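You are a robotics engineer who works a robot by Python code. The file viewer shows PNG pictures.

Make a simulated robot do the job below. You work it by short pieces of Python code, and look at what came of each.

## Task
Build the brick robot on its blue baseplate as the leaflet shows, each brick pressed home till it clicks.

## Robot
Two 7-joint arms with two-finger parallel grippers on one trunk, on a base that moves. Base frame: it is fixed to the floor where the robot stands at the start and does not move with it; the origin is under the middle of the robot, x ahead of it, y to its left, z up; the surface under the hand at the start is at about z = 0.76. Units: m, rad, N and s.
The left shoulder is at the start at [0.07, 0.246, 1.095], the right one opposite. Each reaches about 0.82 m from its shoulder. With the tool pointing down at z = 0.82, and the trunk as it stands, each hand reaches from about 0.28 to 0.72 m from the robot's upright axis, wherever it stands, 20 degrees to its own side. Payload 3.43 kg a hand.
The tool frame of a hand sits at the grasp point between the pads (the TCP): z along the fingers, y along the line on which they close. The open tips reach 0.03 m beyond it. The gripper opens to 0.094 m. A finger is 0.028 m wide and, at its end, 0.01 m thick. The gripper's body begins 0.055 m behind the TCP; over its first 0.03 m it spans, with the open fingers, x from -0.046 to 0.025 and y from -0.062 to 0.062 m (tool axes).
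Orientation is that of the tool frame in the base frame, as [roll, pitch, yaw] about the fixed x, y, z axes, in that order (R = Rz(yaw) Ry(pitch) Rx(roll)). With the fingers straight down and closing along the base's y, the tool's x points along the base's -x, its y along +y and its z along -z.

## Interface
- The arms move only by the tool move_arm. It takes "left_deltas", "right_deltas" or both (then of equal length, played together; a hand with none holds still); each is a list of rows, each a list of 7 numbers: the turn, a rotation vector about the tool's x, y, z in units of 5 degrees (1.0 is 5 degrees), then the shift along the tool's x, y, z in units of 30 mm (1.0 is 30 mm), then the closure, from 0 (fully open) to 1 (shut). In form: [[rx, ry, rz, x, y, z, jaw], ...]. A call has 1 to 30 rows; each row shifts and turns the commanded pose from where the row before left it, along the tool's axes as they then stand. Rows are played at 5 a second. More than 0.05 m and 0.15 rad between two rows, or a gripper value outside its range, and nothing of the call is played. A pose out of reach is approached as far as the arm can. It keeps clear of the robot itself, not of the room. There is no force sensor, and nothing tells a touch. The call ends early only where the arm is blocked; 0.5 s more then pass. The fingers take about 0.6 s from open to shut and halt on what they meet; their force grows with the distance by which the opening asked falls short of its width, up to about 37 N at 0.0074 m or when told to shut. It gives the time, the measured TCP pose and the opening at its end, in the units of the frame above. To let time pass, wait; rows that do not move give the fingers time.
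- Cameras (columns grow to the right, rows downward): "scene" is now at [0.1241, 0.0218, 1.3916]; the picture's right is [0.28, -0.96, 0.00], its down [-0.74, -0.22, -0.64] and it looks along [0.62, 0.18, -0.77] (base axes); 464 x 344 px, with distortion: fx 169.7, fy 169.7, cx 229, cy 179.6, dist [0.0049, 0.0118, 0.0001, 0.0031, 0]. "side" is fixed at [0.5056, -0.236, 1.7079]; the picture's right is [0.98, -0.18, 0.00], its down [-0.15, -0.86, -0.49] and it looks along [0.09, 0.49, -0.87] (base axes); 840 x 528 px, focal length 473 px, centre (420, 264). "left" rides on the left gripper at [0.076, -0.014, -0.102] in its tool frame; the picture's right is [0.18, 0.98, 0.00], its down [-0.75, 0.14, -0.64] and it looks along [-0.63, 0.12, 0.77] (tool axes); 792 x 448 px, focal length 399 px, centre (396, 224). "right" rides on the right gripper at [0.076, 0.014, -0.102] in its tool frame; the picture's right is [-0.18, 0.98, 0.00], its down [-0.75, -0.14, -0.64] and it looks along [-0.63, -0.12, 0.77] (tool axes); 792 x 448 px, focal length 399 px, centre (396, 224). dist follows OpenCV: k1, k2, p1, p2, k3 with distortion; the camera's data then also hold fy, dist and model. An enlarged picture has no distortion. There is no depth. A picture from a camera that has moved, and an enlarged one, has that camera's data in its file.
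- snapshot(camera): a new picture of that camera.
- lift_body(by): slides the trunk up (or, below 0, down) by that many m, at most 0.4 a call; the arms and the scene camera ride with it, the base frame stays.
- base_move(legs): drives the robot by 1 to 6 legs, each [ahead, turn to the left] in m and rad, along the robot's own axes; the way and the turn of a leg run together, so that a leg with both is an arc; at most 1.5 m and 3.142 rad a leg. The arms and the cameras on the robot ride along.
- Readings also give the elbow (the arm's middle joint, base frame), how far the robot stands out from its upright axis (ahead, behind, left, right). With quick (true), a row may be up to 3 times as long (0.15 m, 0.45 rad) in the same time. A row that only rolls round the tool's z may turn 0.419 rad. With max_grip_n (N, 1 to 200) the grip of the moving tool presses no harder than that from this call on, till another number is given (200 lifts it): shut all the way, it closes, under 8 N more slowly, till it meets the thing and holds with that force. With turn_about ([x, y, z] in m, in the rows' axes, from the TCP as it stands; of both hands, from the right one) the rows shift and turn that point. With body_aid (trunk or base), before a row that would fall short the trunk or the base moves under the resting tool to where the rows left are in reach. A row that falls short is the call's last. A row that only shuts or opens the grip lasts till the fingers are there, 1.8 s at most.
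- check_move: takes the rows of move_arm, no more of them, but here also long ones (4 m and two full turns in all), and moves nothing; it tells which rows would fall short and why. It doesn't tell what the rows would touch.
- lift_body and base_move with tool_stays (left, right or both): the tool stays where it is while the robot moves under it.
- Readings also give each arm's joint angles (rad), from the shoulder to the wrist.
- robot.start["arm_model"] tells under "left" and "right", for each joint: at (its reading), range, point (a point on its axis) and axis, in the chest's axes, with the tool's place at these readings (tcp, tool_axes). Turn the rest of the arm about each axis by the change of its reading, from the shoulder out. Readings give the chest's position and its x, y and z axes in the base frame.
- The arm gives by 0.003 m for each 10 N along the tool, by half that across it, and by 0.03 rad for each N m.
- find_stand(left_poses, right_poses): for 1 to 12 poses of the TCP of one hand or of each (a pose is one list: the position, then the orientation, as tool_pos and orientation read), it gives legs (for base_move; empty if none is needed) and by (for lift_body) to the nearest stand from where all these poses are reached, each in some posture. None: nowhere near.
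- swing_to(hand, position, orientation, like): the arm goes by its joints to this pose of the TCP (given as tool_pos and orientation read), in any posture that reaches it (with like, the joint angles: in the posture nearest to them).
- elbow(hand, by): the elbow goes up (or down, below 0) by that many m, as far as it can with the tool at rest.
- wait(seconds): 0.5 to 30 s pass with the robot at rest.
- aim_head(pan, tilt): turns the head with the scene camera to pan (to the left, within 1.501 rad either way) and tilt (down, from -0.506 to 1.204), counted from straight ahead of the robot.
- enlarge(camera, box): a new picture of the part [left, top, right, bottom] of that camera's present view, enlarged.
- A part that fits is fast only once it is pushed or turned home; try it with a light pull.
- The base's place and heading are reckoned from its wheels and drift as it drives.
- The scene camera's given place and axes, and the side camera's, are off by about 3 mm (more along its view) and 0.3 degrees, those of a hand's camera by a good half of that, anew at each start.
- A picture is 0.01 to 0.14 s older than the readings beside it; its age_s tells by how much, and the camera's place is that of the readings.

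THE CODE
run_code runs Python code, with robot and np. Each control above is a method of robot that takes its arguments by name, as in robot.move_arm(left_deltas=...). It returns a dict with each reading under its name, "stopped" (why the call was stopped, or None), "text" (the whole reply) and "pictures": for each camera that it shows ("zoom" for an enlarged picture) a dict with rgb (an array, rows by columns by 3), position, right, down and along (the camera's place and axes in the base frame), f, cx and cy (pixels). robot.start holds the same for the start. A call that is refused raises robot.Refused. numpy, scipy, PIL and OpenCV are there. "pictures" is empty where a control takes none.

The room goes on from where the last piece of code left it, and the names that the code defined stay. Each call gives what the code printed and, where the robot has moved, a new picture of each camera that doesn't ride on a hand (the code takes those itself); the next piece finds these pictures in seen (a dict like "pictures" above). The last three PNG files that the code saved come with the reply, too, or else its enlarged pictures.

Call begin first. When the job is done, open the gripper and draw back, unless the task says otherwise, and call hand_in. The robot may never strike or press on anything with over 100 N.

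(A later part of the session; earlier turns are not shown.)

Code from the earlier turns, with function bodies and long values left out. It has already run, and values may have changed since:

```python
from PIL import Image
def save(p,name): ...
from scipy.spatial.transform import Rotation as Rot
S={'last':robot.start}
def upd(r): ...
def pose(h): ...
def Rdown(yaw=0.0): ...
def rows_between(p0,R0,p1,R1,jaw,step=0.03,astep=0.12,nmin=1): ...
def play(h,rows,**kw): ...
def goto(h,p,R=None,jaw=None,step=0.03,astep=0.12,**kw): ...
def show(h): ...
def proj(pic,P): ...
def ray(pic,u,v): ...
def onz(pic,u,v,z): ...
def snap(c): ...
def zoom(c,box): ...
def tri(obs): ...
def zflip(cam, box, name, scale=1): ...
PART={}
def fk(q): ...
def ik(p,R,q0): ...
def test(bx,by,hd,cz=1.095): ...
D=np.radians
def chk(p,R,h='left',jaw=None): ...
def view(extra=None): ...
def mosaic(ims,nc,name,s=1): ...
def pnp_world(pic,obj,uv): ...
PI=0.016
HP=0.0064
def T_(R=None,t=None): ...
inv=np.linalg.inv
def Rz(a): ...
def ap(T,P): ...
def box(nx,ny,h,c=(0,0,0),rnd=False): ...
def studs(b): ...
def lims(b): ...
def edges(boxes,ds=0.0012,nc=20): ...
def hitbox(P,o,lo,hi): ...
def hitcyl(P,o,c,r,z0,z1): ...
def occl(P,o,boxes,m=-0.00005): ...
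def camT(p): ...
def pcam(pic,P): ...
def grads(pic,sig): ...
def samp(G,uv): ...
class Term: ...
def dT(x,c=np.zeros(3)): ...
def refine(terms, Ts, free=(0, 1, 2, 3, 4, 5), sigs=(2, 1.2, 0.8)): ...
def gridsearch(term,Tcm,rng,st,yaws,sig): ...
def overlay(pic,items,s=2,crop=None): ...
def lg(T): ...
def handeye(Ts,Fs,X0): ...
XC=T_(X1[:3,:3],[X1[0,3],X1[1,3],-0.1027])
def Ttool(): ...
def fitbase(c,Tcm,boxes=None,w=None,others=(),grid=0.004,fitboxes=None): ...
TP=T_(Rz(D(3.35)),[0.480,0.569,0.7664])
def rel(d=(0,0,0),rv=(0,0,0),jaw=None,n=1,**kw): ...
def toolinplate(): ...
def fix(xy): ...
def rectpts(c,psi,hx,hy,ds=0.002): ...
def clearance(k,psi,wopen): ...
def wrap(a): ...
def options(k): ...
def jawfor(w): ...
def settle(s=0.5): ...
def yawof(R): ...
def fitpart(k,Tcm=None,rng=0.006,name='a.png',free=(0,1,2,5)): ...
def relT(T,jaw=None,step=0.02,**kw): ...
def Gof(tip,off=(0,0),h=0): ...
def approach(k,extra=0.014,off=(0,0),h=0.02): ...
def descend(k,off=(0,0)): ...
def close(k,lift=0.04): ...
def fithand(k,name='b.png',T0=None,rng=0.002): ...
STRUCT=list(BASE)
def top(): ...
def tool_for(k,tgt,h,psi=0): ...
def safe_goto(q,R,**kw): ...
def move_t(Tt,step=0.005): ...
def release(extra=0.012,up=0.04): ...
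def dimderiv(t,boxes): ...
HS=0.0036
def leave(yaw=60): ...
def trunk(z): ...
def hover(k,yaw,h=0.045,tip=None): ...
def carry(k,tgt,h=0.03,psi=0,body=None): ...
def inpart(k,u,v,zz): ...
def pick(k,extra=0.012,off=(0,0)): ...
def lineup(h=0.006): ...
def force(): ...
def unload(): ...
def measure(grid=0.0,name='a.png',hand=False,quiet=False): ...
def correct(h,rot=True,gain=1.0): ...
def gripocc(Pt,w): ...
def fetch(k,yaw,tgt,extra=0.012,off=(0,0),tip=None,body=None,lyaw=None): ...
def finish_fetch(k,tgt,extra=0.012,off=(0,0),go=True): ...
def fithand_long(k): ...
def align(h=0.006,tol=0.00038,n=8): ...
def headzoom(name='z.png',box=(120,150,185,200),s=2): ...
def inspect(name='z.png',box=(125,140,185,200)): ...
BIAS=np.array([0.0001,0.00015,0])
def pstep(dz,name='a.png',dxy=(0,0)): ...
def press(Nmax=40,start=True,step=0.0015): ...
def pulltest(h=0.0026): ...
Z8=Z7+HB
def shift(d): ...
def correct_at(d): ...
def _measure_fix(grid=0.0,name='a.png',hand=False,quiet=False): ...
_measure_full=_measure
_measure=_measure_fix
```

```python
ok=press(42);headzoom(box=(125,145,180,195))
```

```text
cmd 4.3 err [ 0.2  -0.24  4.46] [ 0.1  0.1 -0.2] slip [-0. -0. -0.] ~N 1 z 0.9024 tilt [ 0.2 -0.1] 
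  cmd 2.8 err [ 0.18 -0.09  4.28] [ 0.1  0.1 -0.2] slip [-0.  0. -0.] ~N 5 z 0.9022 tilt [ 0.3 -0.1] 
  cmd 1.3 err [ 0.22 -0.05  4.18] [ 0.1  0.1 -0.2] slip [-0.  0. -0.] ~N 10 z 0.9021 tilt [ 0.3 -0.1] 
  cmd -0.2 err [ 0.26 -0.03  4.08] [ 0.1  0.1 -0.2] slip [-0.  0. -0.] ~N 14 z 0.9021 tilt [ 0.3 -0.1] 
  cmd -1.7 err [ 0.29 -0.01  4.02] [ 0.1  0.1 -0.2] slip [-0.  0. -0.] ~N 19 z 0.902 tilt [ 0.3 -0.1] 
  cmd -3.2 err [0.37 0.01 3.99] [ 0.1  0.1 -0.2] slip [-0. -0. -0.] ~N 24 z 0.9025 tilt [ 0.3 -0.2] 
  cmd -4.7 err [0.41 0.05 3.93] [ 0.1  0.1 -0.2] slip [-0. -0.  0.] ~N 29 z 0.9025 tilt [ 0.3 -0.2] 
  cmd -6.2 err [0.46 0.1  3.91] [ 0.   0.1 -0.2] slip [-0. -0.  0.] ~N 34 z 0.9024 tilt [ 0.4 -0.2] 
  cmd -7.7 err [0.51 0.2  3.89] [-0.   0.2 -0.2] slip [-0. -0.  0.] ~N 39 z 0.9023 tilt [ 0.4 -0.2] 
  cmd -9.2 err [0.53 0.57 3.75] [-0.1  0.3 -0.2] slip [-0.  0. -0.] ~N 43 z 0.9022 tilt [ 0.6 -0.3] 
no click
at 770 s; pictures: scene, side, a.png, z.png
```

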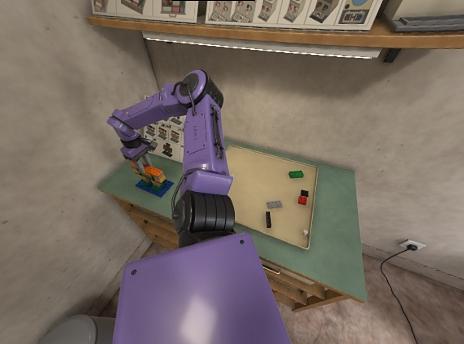

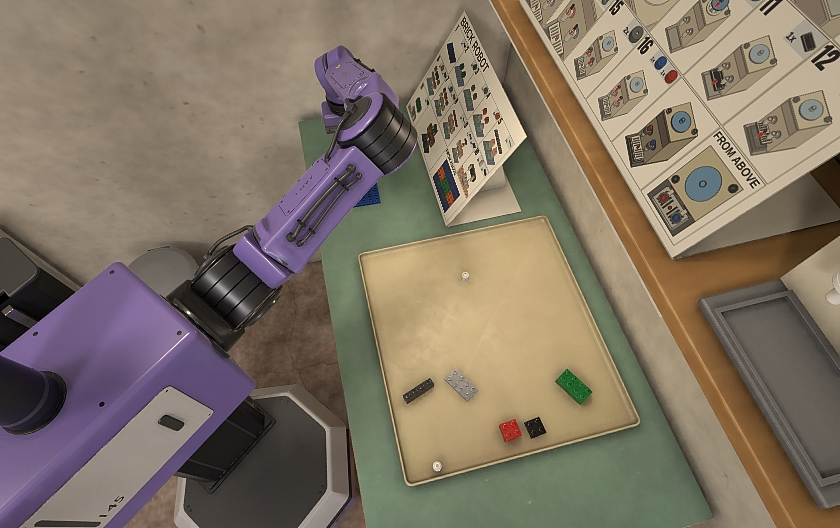

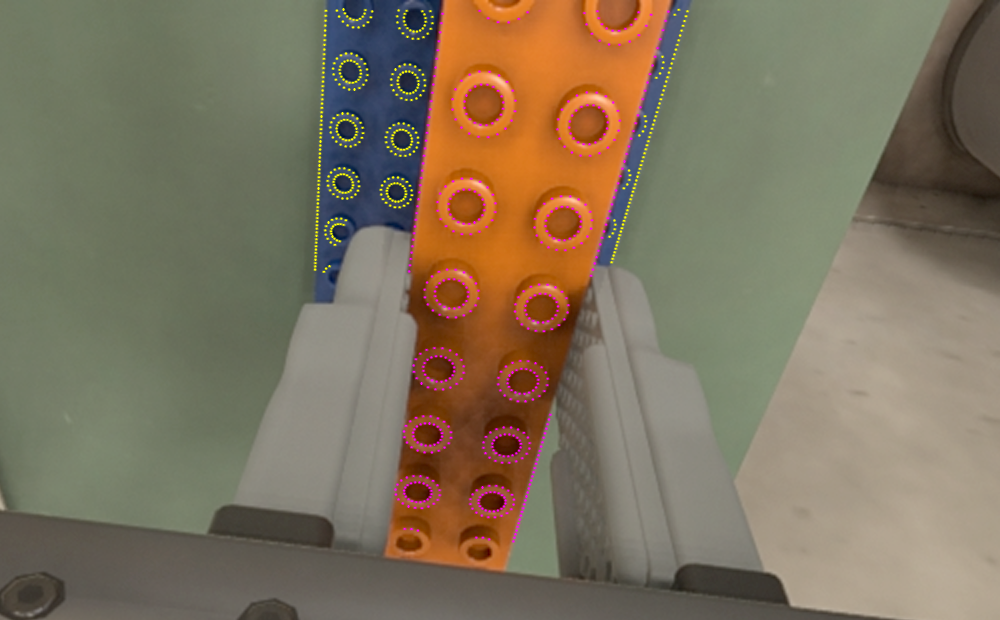

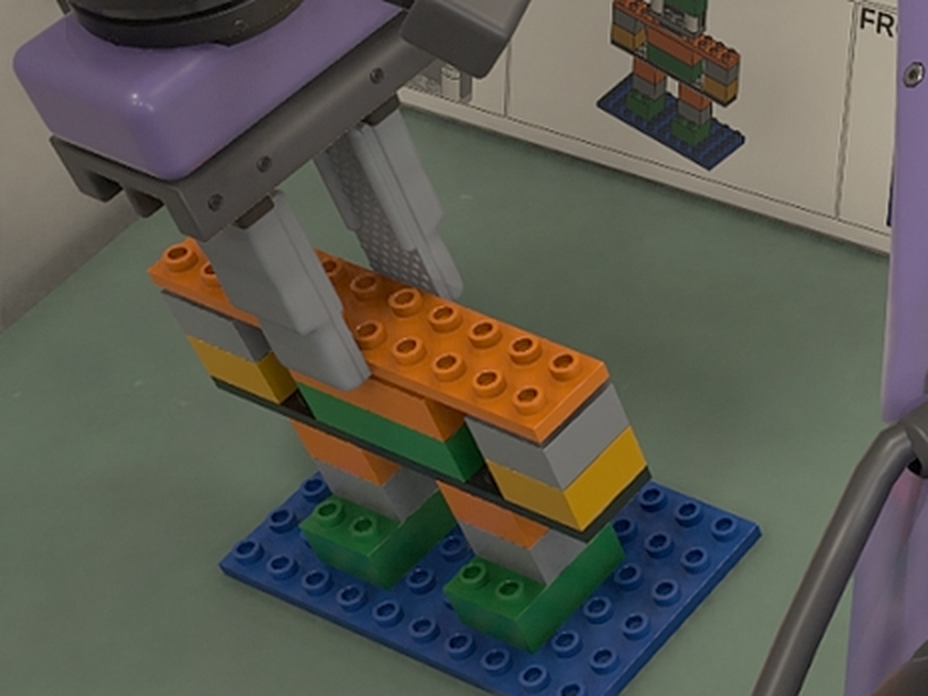

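```python
def press2(Nmax,step=0.001,zc=0.0013):
    for i in range(30):
        z0=S['E'][2];E=pstep(step);slip=lg(inv(PART[S['k']]['H'])@S['Hm'])
        if S['stop']: return False
        if z0-E[2]>0.0012: print('DROP');return E[2]<zc
        if force()>Nmax or abs(slip[2])>0.001 or np.abs(E[:2]).max()>0.0025: print('no click');return False
ok=press2(71);headzoom(box=(125,145,180,195))
```

```text
cmd -10.2 err [0.57 0.62 3.83] [-0.2  0.3 -0.2] slip [-0.  0. -0.] ~N 47 z 0.9022 tilt [ 0.6 -0.3] 
  cmd -11.2 err [0.56 0.67 3.82] [-0.2  0.3 -0.2] slip [-0.  0.  0.] ~N 50 z 0.9021 tilt [ 0.9 -0.3] 
  cmd -12.2 err [0.58 0.84 3.78] [-0.3  0.3 -0.2] slip [-0.  0.  0.] ~N 53 z 0.9021 tilt [ 0.9 -0.3] 
  cmd -13.2 err [0.59 1.04 3.78] [-0.4  0.3 -0.2] slip [-0.  0.  0.] ~N 57 z 0.902 tilt [ 0.9 -0.2] 
  cmd -14.2 err [0.63 1.23 3.8 ] [-0.5  0.3 -0.2] slip [-0.   0.   0.1] ~N 60 z 0.9021 tilt [ 1.  -0.3] 
  cmd -15.2 err [0.65 1.47 3.84] [-0.7  0.3 -0.2] slip [-0.   0.   0.2] ~N 63 z 0.902 tilt [ 1.1 -0.3] 
  cmd -16.2 err [0.64 1.56 3.88] [-0.8  0.3 -0.2] slip [-0.   0.   0.9] ~N 64 z 0.9007 tilt [ 1.3 -0.3] 
  cmd -17.2 err [0.63 1.61 3.79] [-0.8  0.3 -0.2] slip [-0.   0.1  1.5] ~N 65 z 0.9011 tilt [ 1.3 -0.3] 
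no click
at 776 s; pictures: scene, side, a.png, z.png
```

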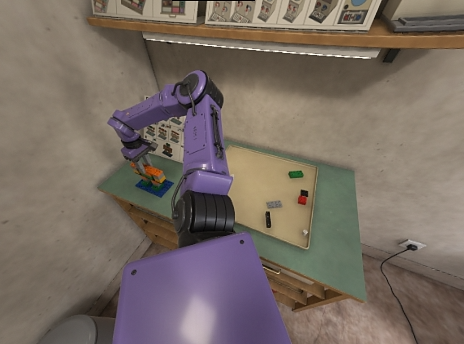

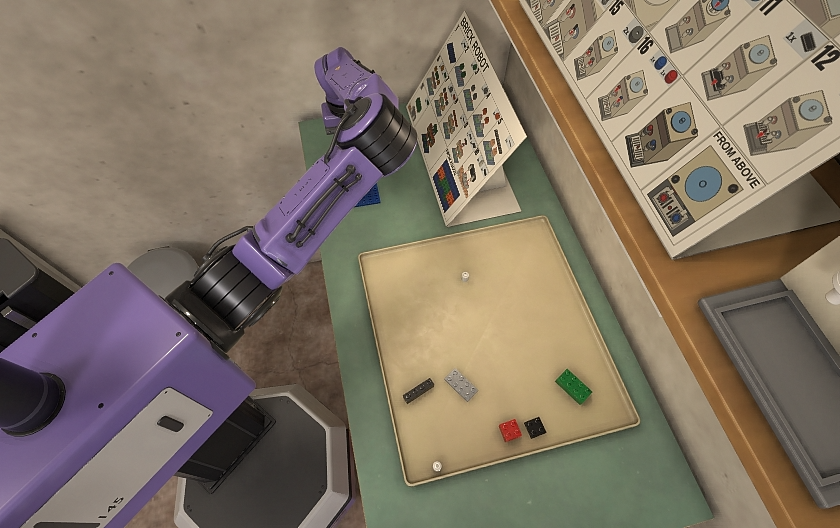

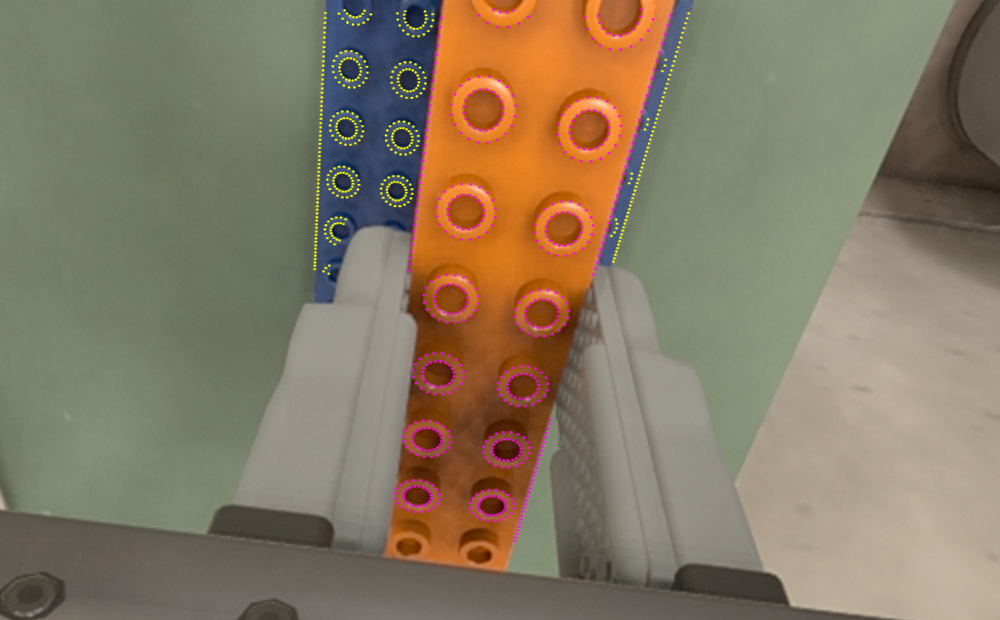

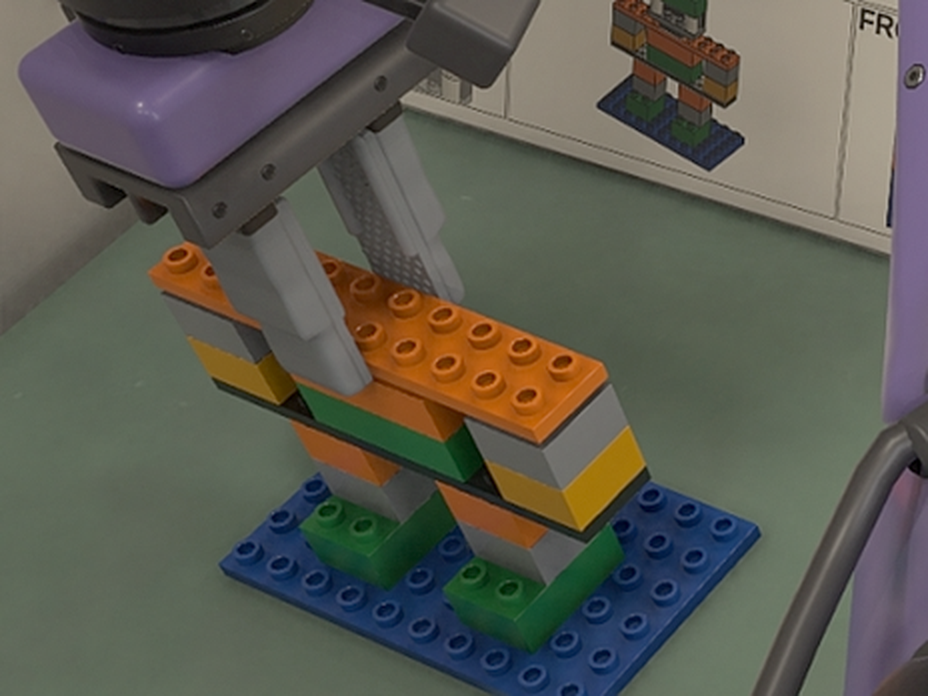

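```python
unload();measure(hand=True)
release(up=0.03);OP=STRUCT.pop()
_measure=_measure_full
def survey(piece,z0=0.003,name='a.png',w=None):
    # fits the structure and one piece on top of it apart; gives the piece's offset from its seat
    global TP
    w=S['last']['left_grip_width'];c=view();zs=[zoom('left',[250,0,560,175]),zoom('left',[250,115,560,290])]
    F=inv(Ttool()@XC)@TP;b=dict(piece);b['c']=piece['c']+[0,0,z0]
    t=Term(c,STRUCT+[b],F,w);M,sc=gridsearch(t,F,0.004,0.0008,[0],1.0);F=F@M
    t=Term(c,STRUCT+[b],F,w);M,sc=refine([t],[F],free=(0,1,2,5),sigs=(1.5,1.0));F=F@M
    ts=[Term(q,STRUCT+[b],F,w,fitboxes=STRUCT) for q in zs+[c]];ts=[t for t in ts if len(t.P)>10];M1,sc1=refine(ts,[F]*len(ts),sigs=(1.5,1.0))
    ts2=[Term(q,STRUCT+[b],F,w,fitboxes=[b]) for q in zs];ts2=[t for t in ts2 if len(t.P)>10];M2,sc2=refine(ts2,[F]*len(ts2),sigs=(2.5,1.5))
    E=lg(inv(M1@T_(None,piece['c']))@M2@T_(None,b['c']));S['F']=F@M1;TPn=Ttool()@XC@S['F'];TP=T_(Rz(np.arctan2(TPn[1,0],TPn[0,0])),[TPn[0,3],TPn[1,3],0.7660])
    print('piece off seat',np.round(E[:3]*1000,2),np.round(np.degrees(E[3:]),2),round(sc1,2),round(sc2,2),np.round(TPn[:3,3],4),np.round(Rot.from_matrix(TPn[:3,:3]).as_euler('xyz',degrees=True),1))
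    ta=Term(c,STRUCT+[b],F,w,fitboxes=STRUCT);tb=Term(c,STRUCT+[b],F,w,fitboxes=[b])
    if name: Image.fromarray(overlay(c,[(ta.uv(F@M1),(255,255,0)),(tb.uv(F@M2),(255,0,255))],2,(150,0,650,310))).save(name)
    return E
safe_goto(ap(TP,np.array([[0.0,-0.095,Z8+0.075]]))[0],Rdown(D(92.3)),jaw=0);settle();settle()
survey(OP);headzoom(box=(125,145,180,195))
```

```text
err mm [0.34 1.23 3.72] deg [-0.58  0.17 -0.18] | n 448 0.32 plate [0.4786 0.5661 0.7658]
left [0.4772 0.5665 0.9293] [ 3.129e+00 -3.000e-03 -1.536e+00] 0.0438 [2.642, 0.983, -2.126, 1.585, 1.408, -1.401, 0.206] t 781.7
piece off seat [-0.43  0.6   2.43] [ 0.28 -0.   -0.28] 0.37 0.42 [0.4775 0.5653 0.7664] [0.1 0.3 2.5]
at 785 s; pictures: scene, side, a.png, z.png
```

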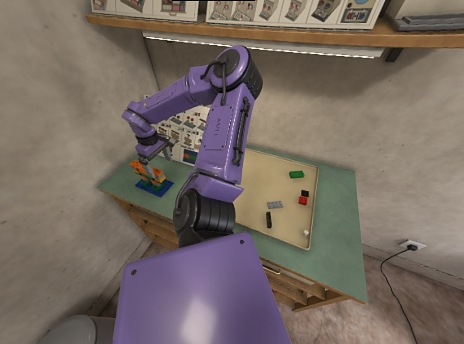

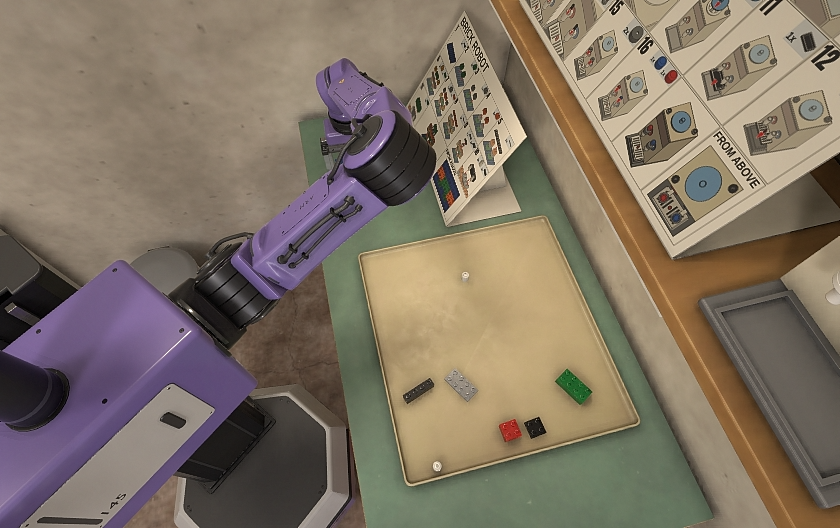

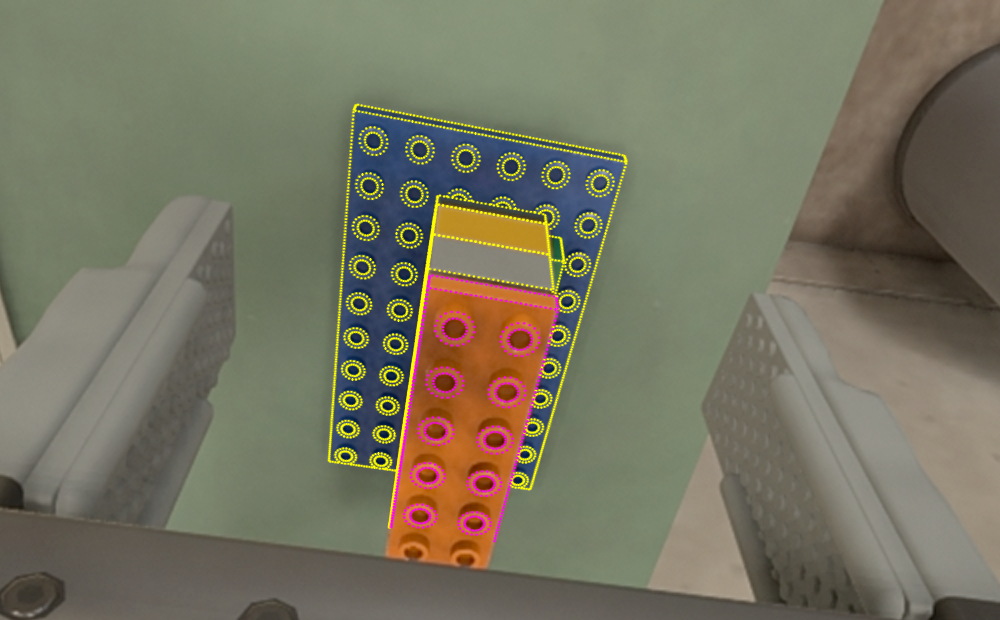

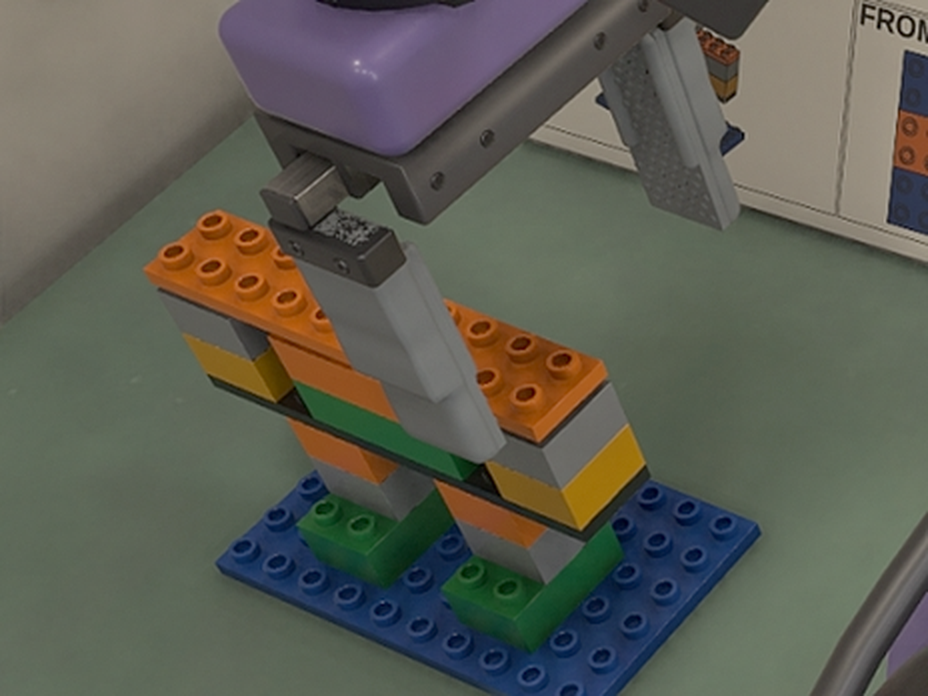

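```python
def toolpos(): return (inv(S['F'])@inv(XC))[:3,3]
def over(y,zc,piece,z0=0.003,x=0.0):
    p,R=pose('left');T=TP@T_(Rdown(np.pi/2),[x,y,zc+0.03+0.02]);safe_goto([p[0],p[1],max(p[2],T[2,3])],T[:3,:3],jaw=jawfor(0.006));safe_goto(T[:3,3],T[:3,:3]);settle();settle()
    for h in (0.008,0.004):
        survey(piece,z0);Tt=XC@S['F']@T_(Rdown(np.pi/2),[x,y,zc+0.03+h]);relT(Tt,step=0.005);settle()
    survey(piece,z0);print('tool',np.round(toolpos()*1000,2));S['cz']=toolpos()[2]
def push(dz,piece,z0):
    d=(XC@S['F'])[:3,:3]@np.array([0,0,-dz]);r=rel(d,n=max(1,int(np.ceil(abs(dz)/0.0015))));settle();S['cz']-=dz
    E=survey(piece,z0);q=toolpos();N=(q[2]-S['cz'])/0.0003;print('     tool',np.round(q*1000,2),'~N %.0f'%N,'read z',S['last']['left_tool_pos'][2],'w',S['last']['left_grip_width'],r['stopped'] or '');return E,N
over(-0.048,Z8+0.003+HP+HS,OP)
for i in range(5): E,N=push(0.0015,OP,0.0025)
headzoom(box=(125,145,180,195))
```

```text
piece off seat [ 0.28 -0.    2.21] [-0.34  0.17 -0.23] 0.33 0.44 [0.4775 0.5643 0.7663] [0.1 0.1 2.4]
piece off seat [0.37 0.08 1.64] [-0.59  0.15 -0.29] 0.32 0.43 [0.4789 0.566  0.7663] [ 0.1 -0.1  2.3]
piece off seat [0.49 0.07 1.41] [-0.72  0.1  -0.38] 0.33 0.44 [0.4779 0.5647 0.7665] [-0.   0.1  2.4]
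tool [ -0.19 -48.18 149.89]
piece off seat [0.58 0.03 2.53] [-0.09 -0.24 -0.4 ] 0.32 0.45 [0.4784 0.5655 0.7665] [-0.   0.1  2.4]
     tool [-1.2000e-01 -4.8220e+01  1.4813e+02] ~N -1 read z 0.9146 w 0.0059 
piece off seat [ 0.56 -0.01  2.17] [-0.39 -0.05 -0.42] 0.33 0.44 [0.4783 0.5653 0.7663] [-0.   0.1  2.4]
     tool [-6.0000e-02 -4.8190e+01  1.4697e+02] ~N 0 read z 0.9133 w 0.0059 
piece off seat [0.41 0.04 1.48] [-0.68  0.21 -0.32] 0.33 0.44 [0.4781 0.5659 0.7658] [-0.   0.   2.4]
     tool [-3.000e-02 -4.824e+01  1.464e+02] ~N 3 read z 0.9122 w 0.0059 
piece off seat [0.37 0.06 1.38] [-0.72  0.21 -0.31] 0.33 0.44 [0.4782 0.5662 0.7659] [ 0.  -0.   2.4]
     tool [-7.0000e-02 -4.8270e+01  1.4636e+02] ~N 8 read z 0.9122 w 0.0058 
piece off seat [0.58 0.02 2.33] [-0.23 -0.08 -0.43] 0.33 0.44 [0.4782 0.566  0.7659] [ 0.  -0.   2.4]
     tool [-8.0000e-02 -4.8290e+01  1.4632e+02] ~N 13 read z 0.9122 w 0.0058
at 796 s; pictures: scene, side, a.png, z.png
```

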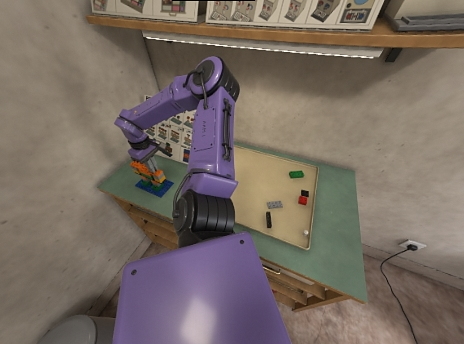

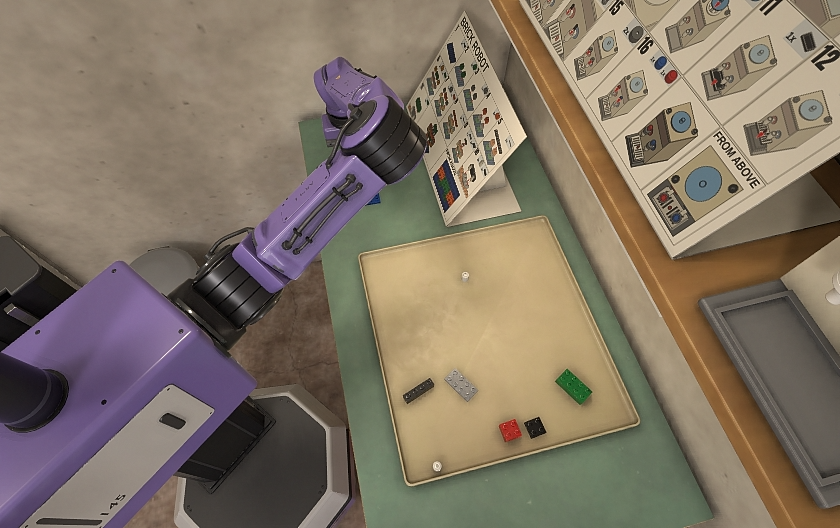

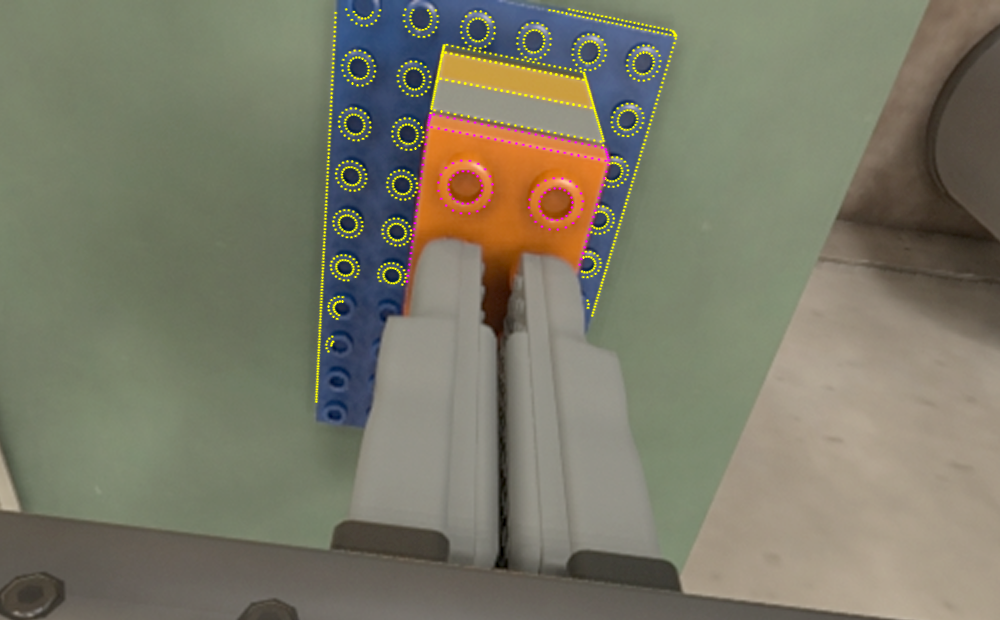

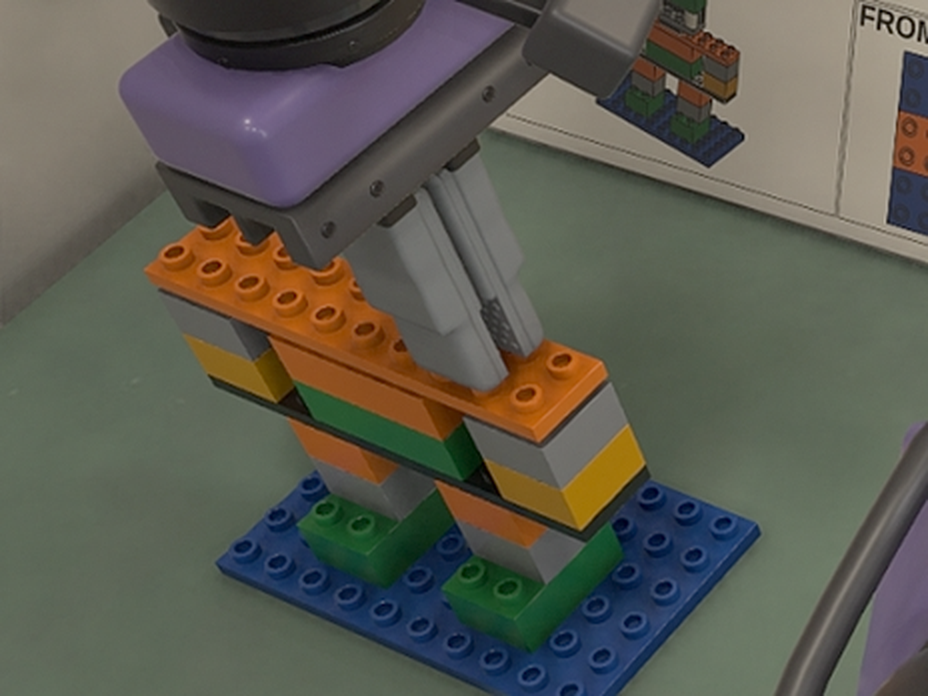

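```python
np.set_printoptions(suppress=True)
z0=toolpos()[2]
for i in range(8):
    E,N=push(0.0015,OP,0.0025)
    if z0-toolpos()[2]>0.0017 or N>40: break
headzoom(box=(125,145,180,195))
```

```text
piece off seat [0.53 0.03 2.38] [-0.19 -0.21 -0.39] 0.33 0.45 [0.4783 0.5661 0.7659] [ 0.1 -0.   2.2]
     tool [ -0.07 -48.34 146.26] ~N 18 read z 0.9121 w 0.0058 
piece off seat [0.51 0.06 1.52] [-0.58 -0.56 -0.39] 0.33 0.44 [0.4783 0.566  0.7658] [ 0.  -0.1  2.4]
     tool [ -0.17 -48.39 146.15] ~N 23 read z 0.9119 w 0.0059 
piece off seat [0.5  0.07 1.54] [-0.51 -0.66 -0.38] 0.33 0.44 [0.4781 0.5662 0.7658] [0.2 0.  2.3]
     tool [ -0.21 -48.42 146.11] ~N 27 read z 0.9118 w 0.0059 
piece off seat [0.5  0.05 1.4 ] [-0.49 -0.88 -0.39] 0.33 0.44 [0.4782 0.566  0.7662] [ 0.2 -0.   2.4]
     tool [ -0.35 -48.48 145.98] ~N 32 read z 0.912 w 0.0059 
piece off seat [0.45 0.23 1.8 ] [ 1.5  -0.97 -0.37] 0.33 0.43 [0.4793 0.5657 0.7661] [ 0.1 -0.1  2.4]
     tool [ -0.49 -48.88 144.68] ~N 33 read z 0.9107 w 0.0059 
piece off seat [0.01 1.74 5.41] [4.07 0.55 0.01] 0.33 0.29 [0.4789 0.566  0.7662] [ 0.2 -0.   2.5]
     tool [ -0.48 -48.96 144.61] ~N 37 read z 0.9106 w 0.0059
at 802 s; pictures: scene, side, a.png, z.png
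```

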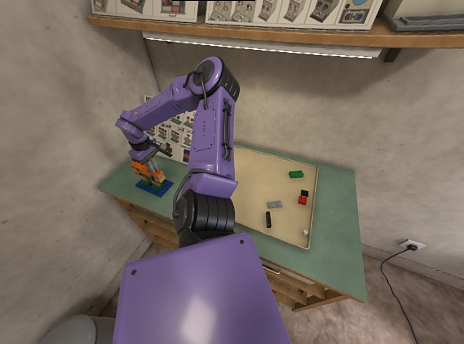

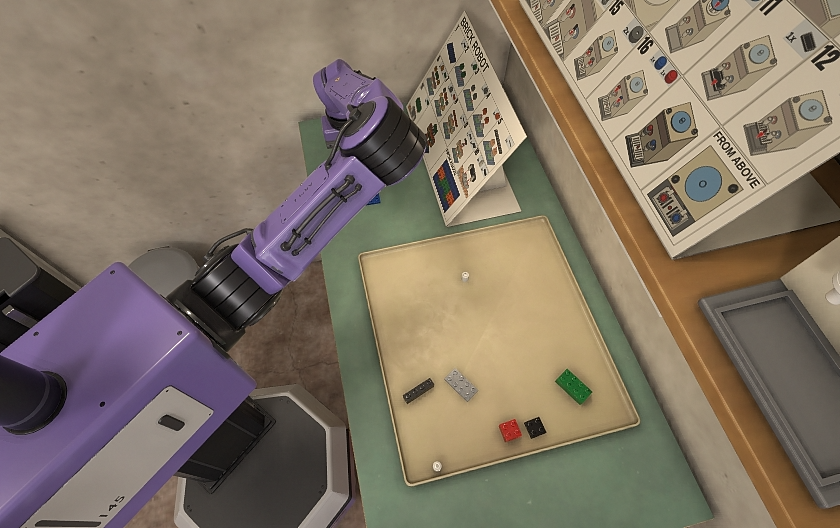

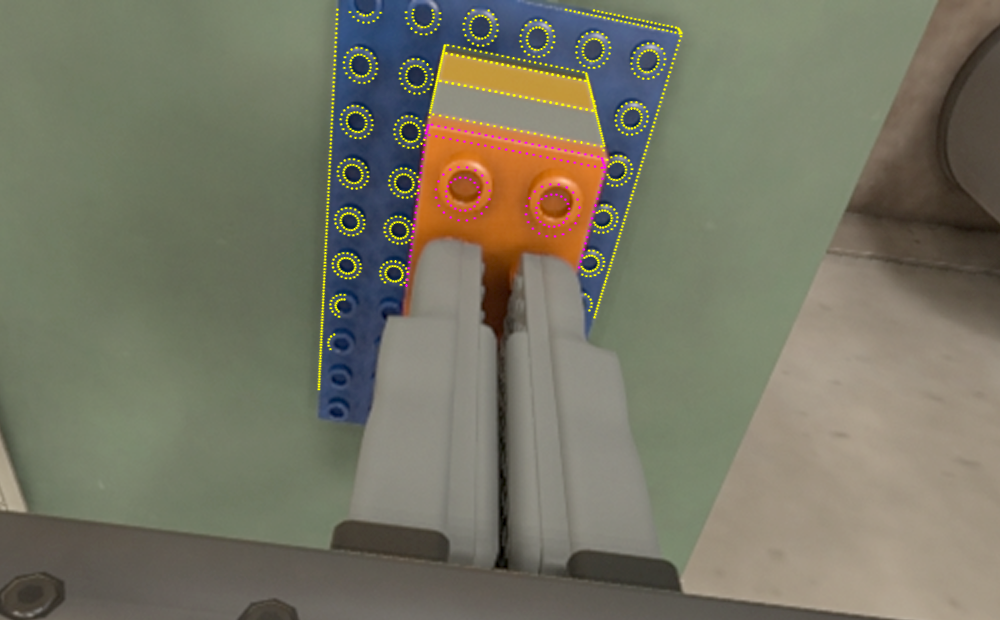

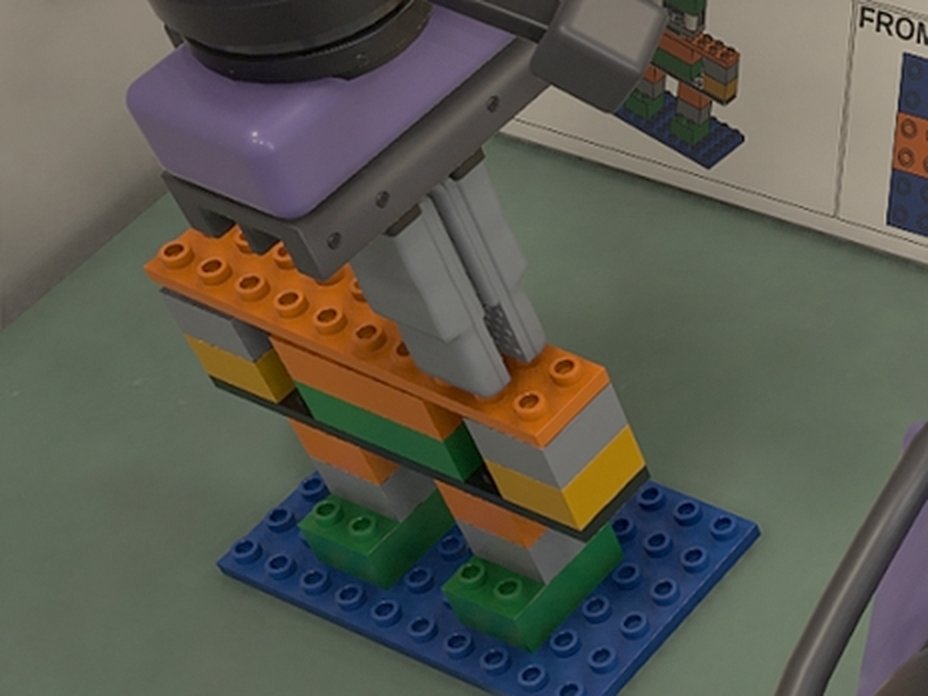

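```python
def liftoff(h=0.012):
    dz=toolpos()[2]-S['cz']+h;d=(XC@S['F'])[:3,:3]@np.array([0,0,dz]);rel(d,n=int(dz/0.003)+1);settle()
liftoff()
over(0.016,Z8+0.003+HP+HS,OP,z0=0.0015)
z0=None
for i in range(16):
    zp=toolpos()[2];E,N=push(0.0015,OP,0.0015)
    if (N>12 and zp-toolpos()[2]>0.0009) or N>50: break
headzoom(box=(125,145,180,195))
```

```text
piece off seat [ 0.53 -0.39  2.7 ] [ 1.51 -1.17 -0.16] 0.3 0.46 [0.4774 0.5649 0.7665] [ 0.1 -0.1  2.4]
piece off seat [ 0.63 -0.26  2.74] [ 1.36 -1.06 -0.2 ] 0.31 0.47 [0.4781 0.5657 0.7643] [ 0.  -0.1  2.3]
piece off seat [ 0.61 -0.09  2.77] [ 1.72 -1.39 -0.27] 0.3 0.47 [0.4784 0.5655 0.7665] [ 0.  -0.2  2.4]
tool [  0.18  16.38 149.2 ]
piece off seat [ 0.5  -0.13  2.7 ] [ 1.48 -1.27 -0.25] 0.31 0.46 [0.4779 0.565  0.766 ] [ 0.1 -0.1  2.4]
     tool [ -0.86  15.89 148.18] ~N 2 read z 0.9142 w 0.006 
piece off seat [ 0.65 -0.21  2.62] [ 1.61 -1.19 -0.23] 0.31 0.48 [0.4784 0.5651 0.7653] [-0.  -0.2  2.4]
     tool [  0.25  16.21 147.09] ~N 3 read z 0.9124 w 0.006 
piece off seat [ 0.61 -0.06  2.71] [ 1.41 -1.09 -0.2 ] 0.31 0.47 [0.4782 0.5651 0.7653] [ 0.1 -0.1  2.3]
     tool [  0.16  16.37 147.1 ] ~N 8 read z 0.9124 w 0.006 
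piece off seat [ 0.69 -0.22  2.6 ] [ 1.21 -1.02 -0.15] 0.31 0.48 [0.4783 0.5652 0.7653] [ 0.  -0.2  2.3]
     tool [  0.24  16.18 146.99] ~N 13 read z 0.9123 w 0.006 
piece off seat [ 0.67 -0.03  2.66] [ 1.34 -1.04 -0.18] 0.31 0.47 [0.4783 0.5651 0.7652] [ 0.1 -0.1  2.3]
     tool [  0.14  16.27 146.96] ~N 18 read z 0.9122 w 0.006 
piece off seat [ 0.49 -0.04  2.47] [ 1.23 -0.82 -0.2 ] 0.31 0.48 [0.4783 0.5652 0.7652] [ 0.1 -0.1  2.3]
     tool [ -0.06  16.21 146.74] ~N 22 read z 0.912 w 0.006 
piece off seat [ 0.57 -0.05  2.3 ] [ 1.12 -0.59 -0.19] 0.31 0.48 [0.4781 0.5659 0.767 ] [ 0.1 -0.1  2.3]
     tool [  0.08  16.11 146.45] ~N 26 read z 0.9135 w 0.006 
piece off seat [ 0.64 -0.04  2.28] [ 1.06 -0.56 -0.18] 0.31 0.47 [0.4781 0.5659 0.7671] [ 0.1 -0.2  2.2]
     tool [  0.21  16.1  146.31] ~N 30 read z 0.9134 w 0.006 
piece off seat [ 0.65 -0.02  2.17] [ 0.95 -0.53 -0.17] 0.31 0.47 [0.4784 0.5661 0.767 ] [ 0.2 -0.3  2.2]
     tool [  0.21  16.1  146.13] ~N 35 read z 0.9132 w 0.006 
piece off seat [ 0.44 -0.07  2.14] [ 0.91 -0.7  -0.15] 0.31 0.47 [0.4789 0.5659 0.7666] [ 0.  -0.1  2.4]
     tool [ -0.11  15.98 145.96] ~N 39 read z 0.9126 w 0.006 
piece off seat [0.38 0.02 2.09] [ 0.93 -0.7  -0.18] 0.31 0.47 [0.4788 0.5659 0.7666] [ 0.1 -0.1  2.3]
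     tool [ -0.18  16.03 145.9 ] ~N 44 read z 0.9125 w 0.006 
piece off seat [ 0.38 -0.    2.15] [ 0.85 -0.71 -0.16] 0.31 0.48 [0.4791 0.5661 0.7665] [ 0.1 -0.2  2.3]
     tool [ -0.18  16.02 145.84] ~N 49 read z 0.9124 w 0.006 
piece off seat [ 0.46 -0.09  2.07] [ 0.73 -0.62 -0.14] 0.31 0.47 [0.4787 0.5659 0.7666] [ 0.1 -0.   2.3]
     tool [ -0.06  15.94 145.79] ~N 54 read z 0.9124 w 0.006
at 822 s; pictures: scene, side, a.png, z.png
```

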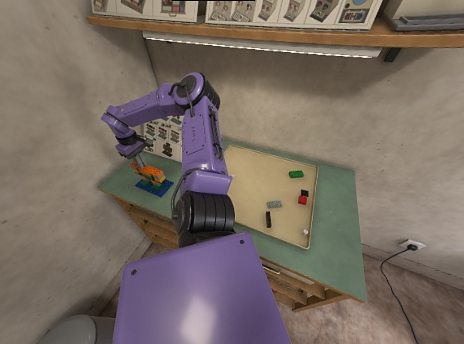

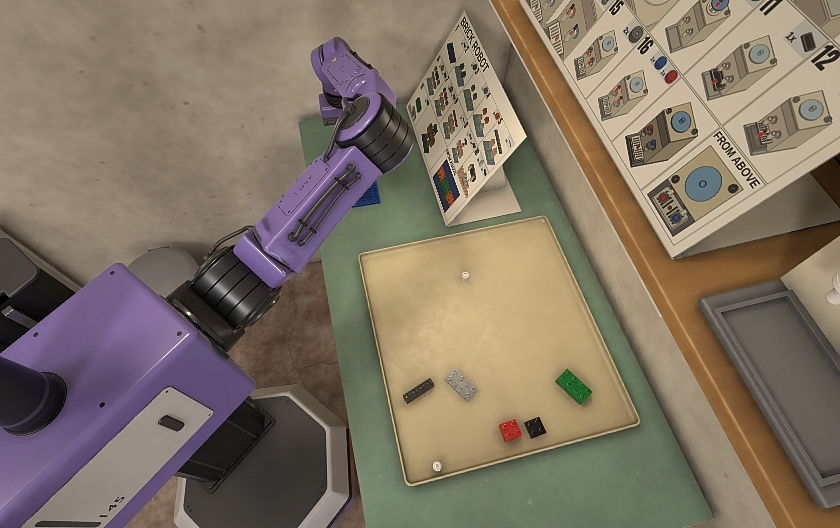

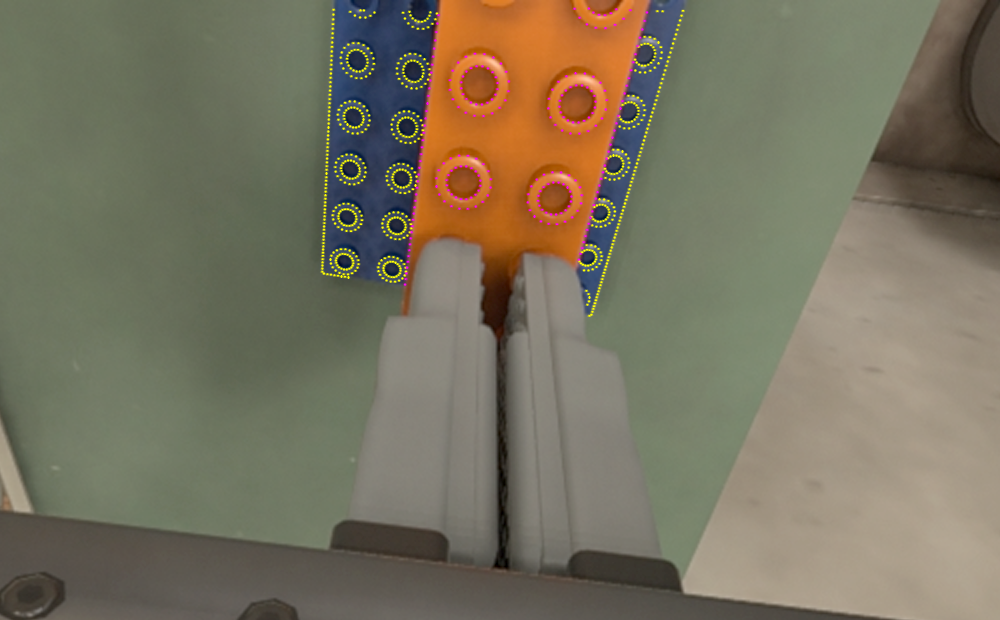

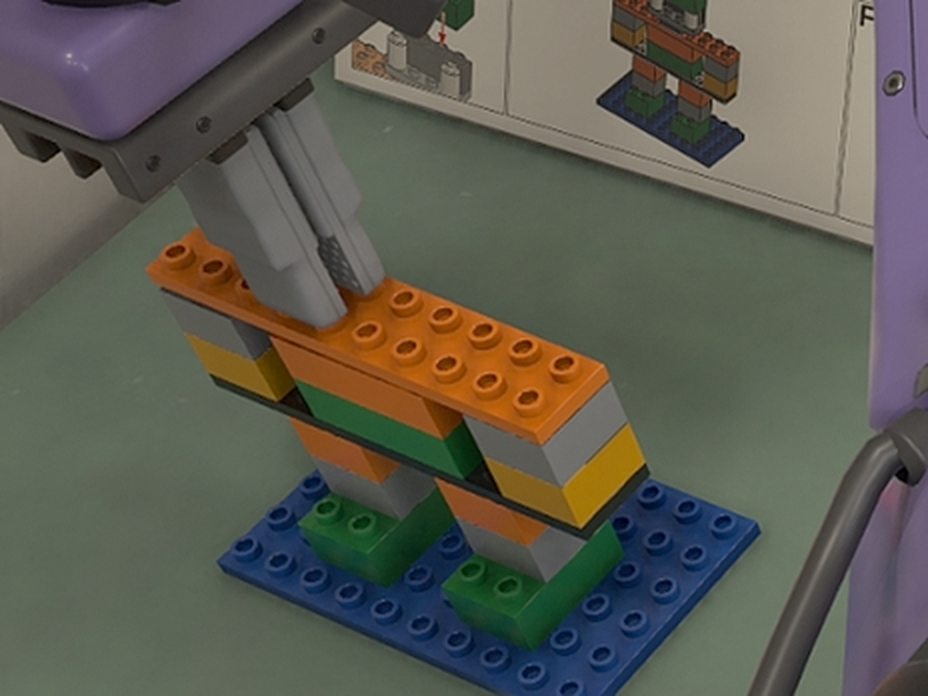

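```python
for i in range(8):
    zp=toolpos()[2];E,N=push(0.001,OP,0.0015)
    if zp-toolpos()[2]>0.0009 or N>72.5: break
headzoom(box=(125,145,180,195))
```

```text
piece off seat [ 0.47 -0.12  1.87] [ 0.74 -0.65 -0.14] 0.31 0.47 [0.4791 0.5656 0.7667] [-0.1 -0.2  2.3]
     tool [ -0.07  15.91 145.59] ~N 56 read z 0.9123 w 0.006 
piece off seat [ 0.34 -0.01  1.91] [ 0.58 -0.72 -0.17] 0.31 0.48 [0.4791 0.5658 0.7666] [ 0.1 -0.2  2.3]
     tool [ -0.25  16.07 145.65] ~N 60 read z 0.9123 w 0.006 
piece off seat [ 0.5  -0.01  1.82] [ 0.66 -0.72 -0.14] 0.31 0.48 [0.4789 0.5658 0.7666] [ 0.  -0.2  2.3]
     tool [ -0.06  16.08 145.51] ~N 63 read z 0.9121 w 0.006 
piece off seat [ 0.46 -0.07  1.74] [ 0.43 -0.74 -0.13] 0.31 0.47 [0.4789 0.5656 0.7666] [ 0.  -0.2  2.3]
     tool [ -0.12  16.05 145.46] ~N 66 read z 0.9121 w 0.006 
piece off seat [ 0.32 -0.06  0.28] [-0.5  -0.7  -0.13] 0.31 0.47 [0.4768 0.5665 0.7664] [ 0.1 -0.1  2.4]
     tool [ -0.3   16.49 143.78] ~N 64 read z 0.9102 w 0.006
at 827 s; pictures: scene, side, a.png, z.png
```

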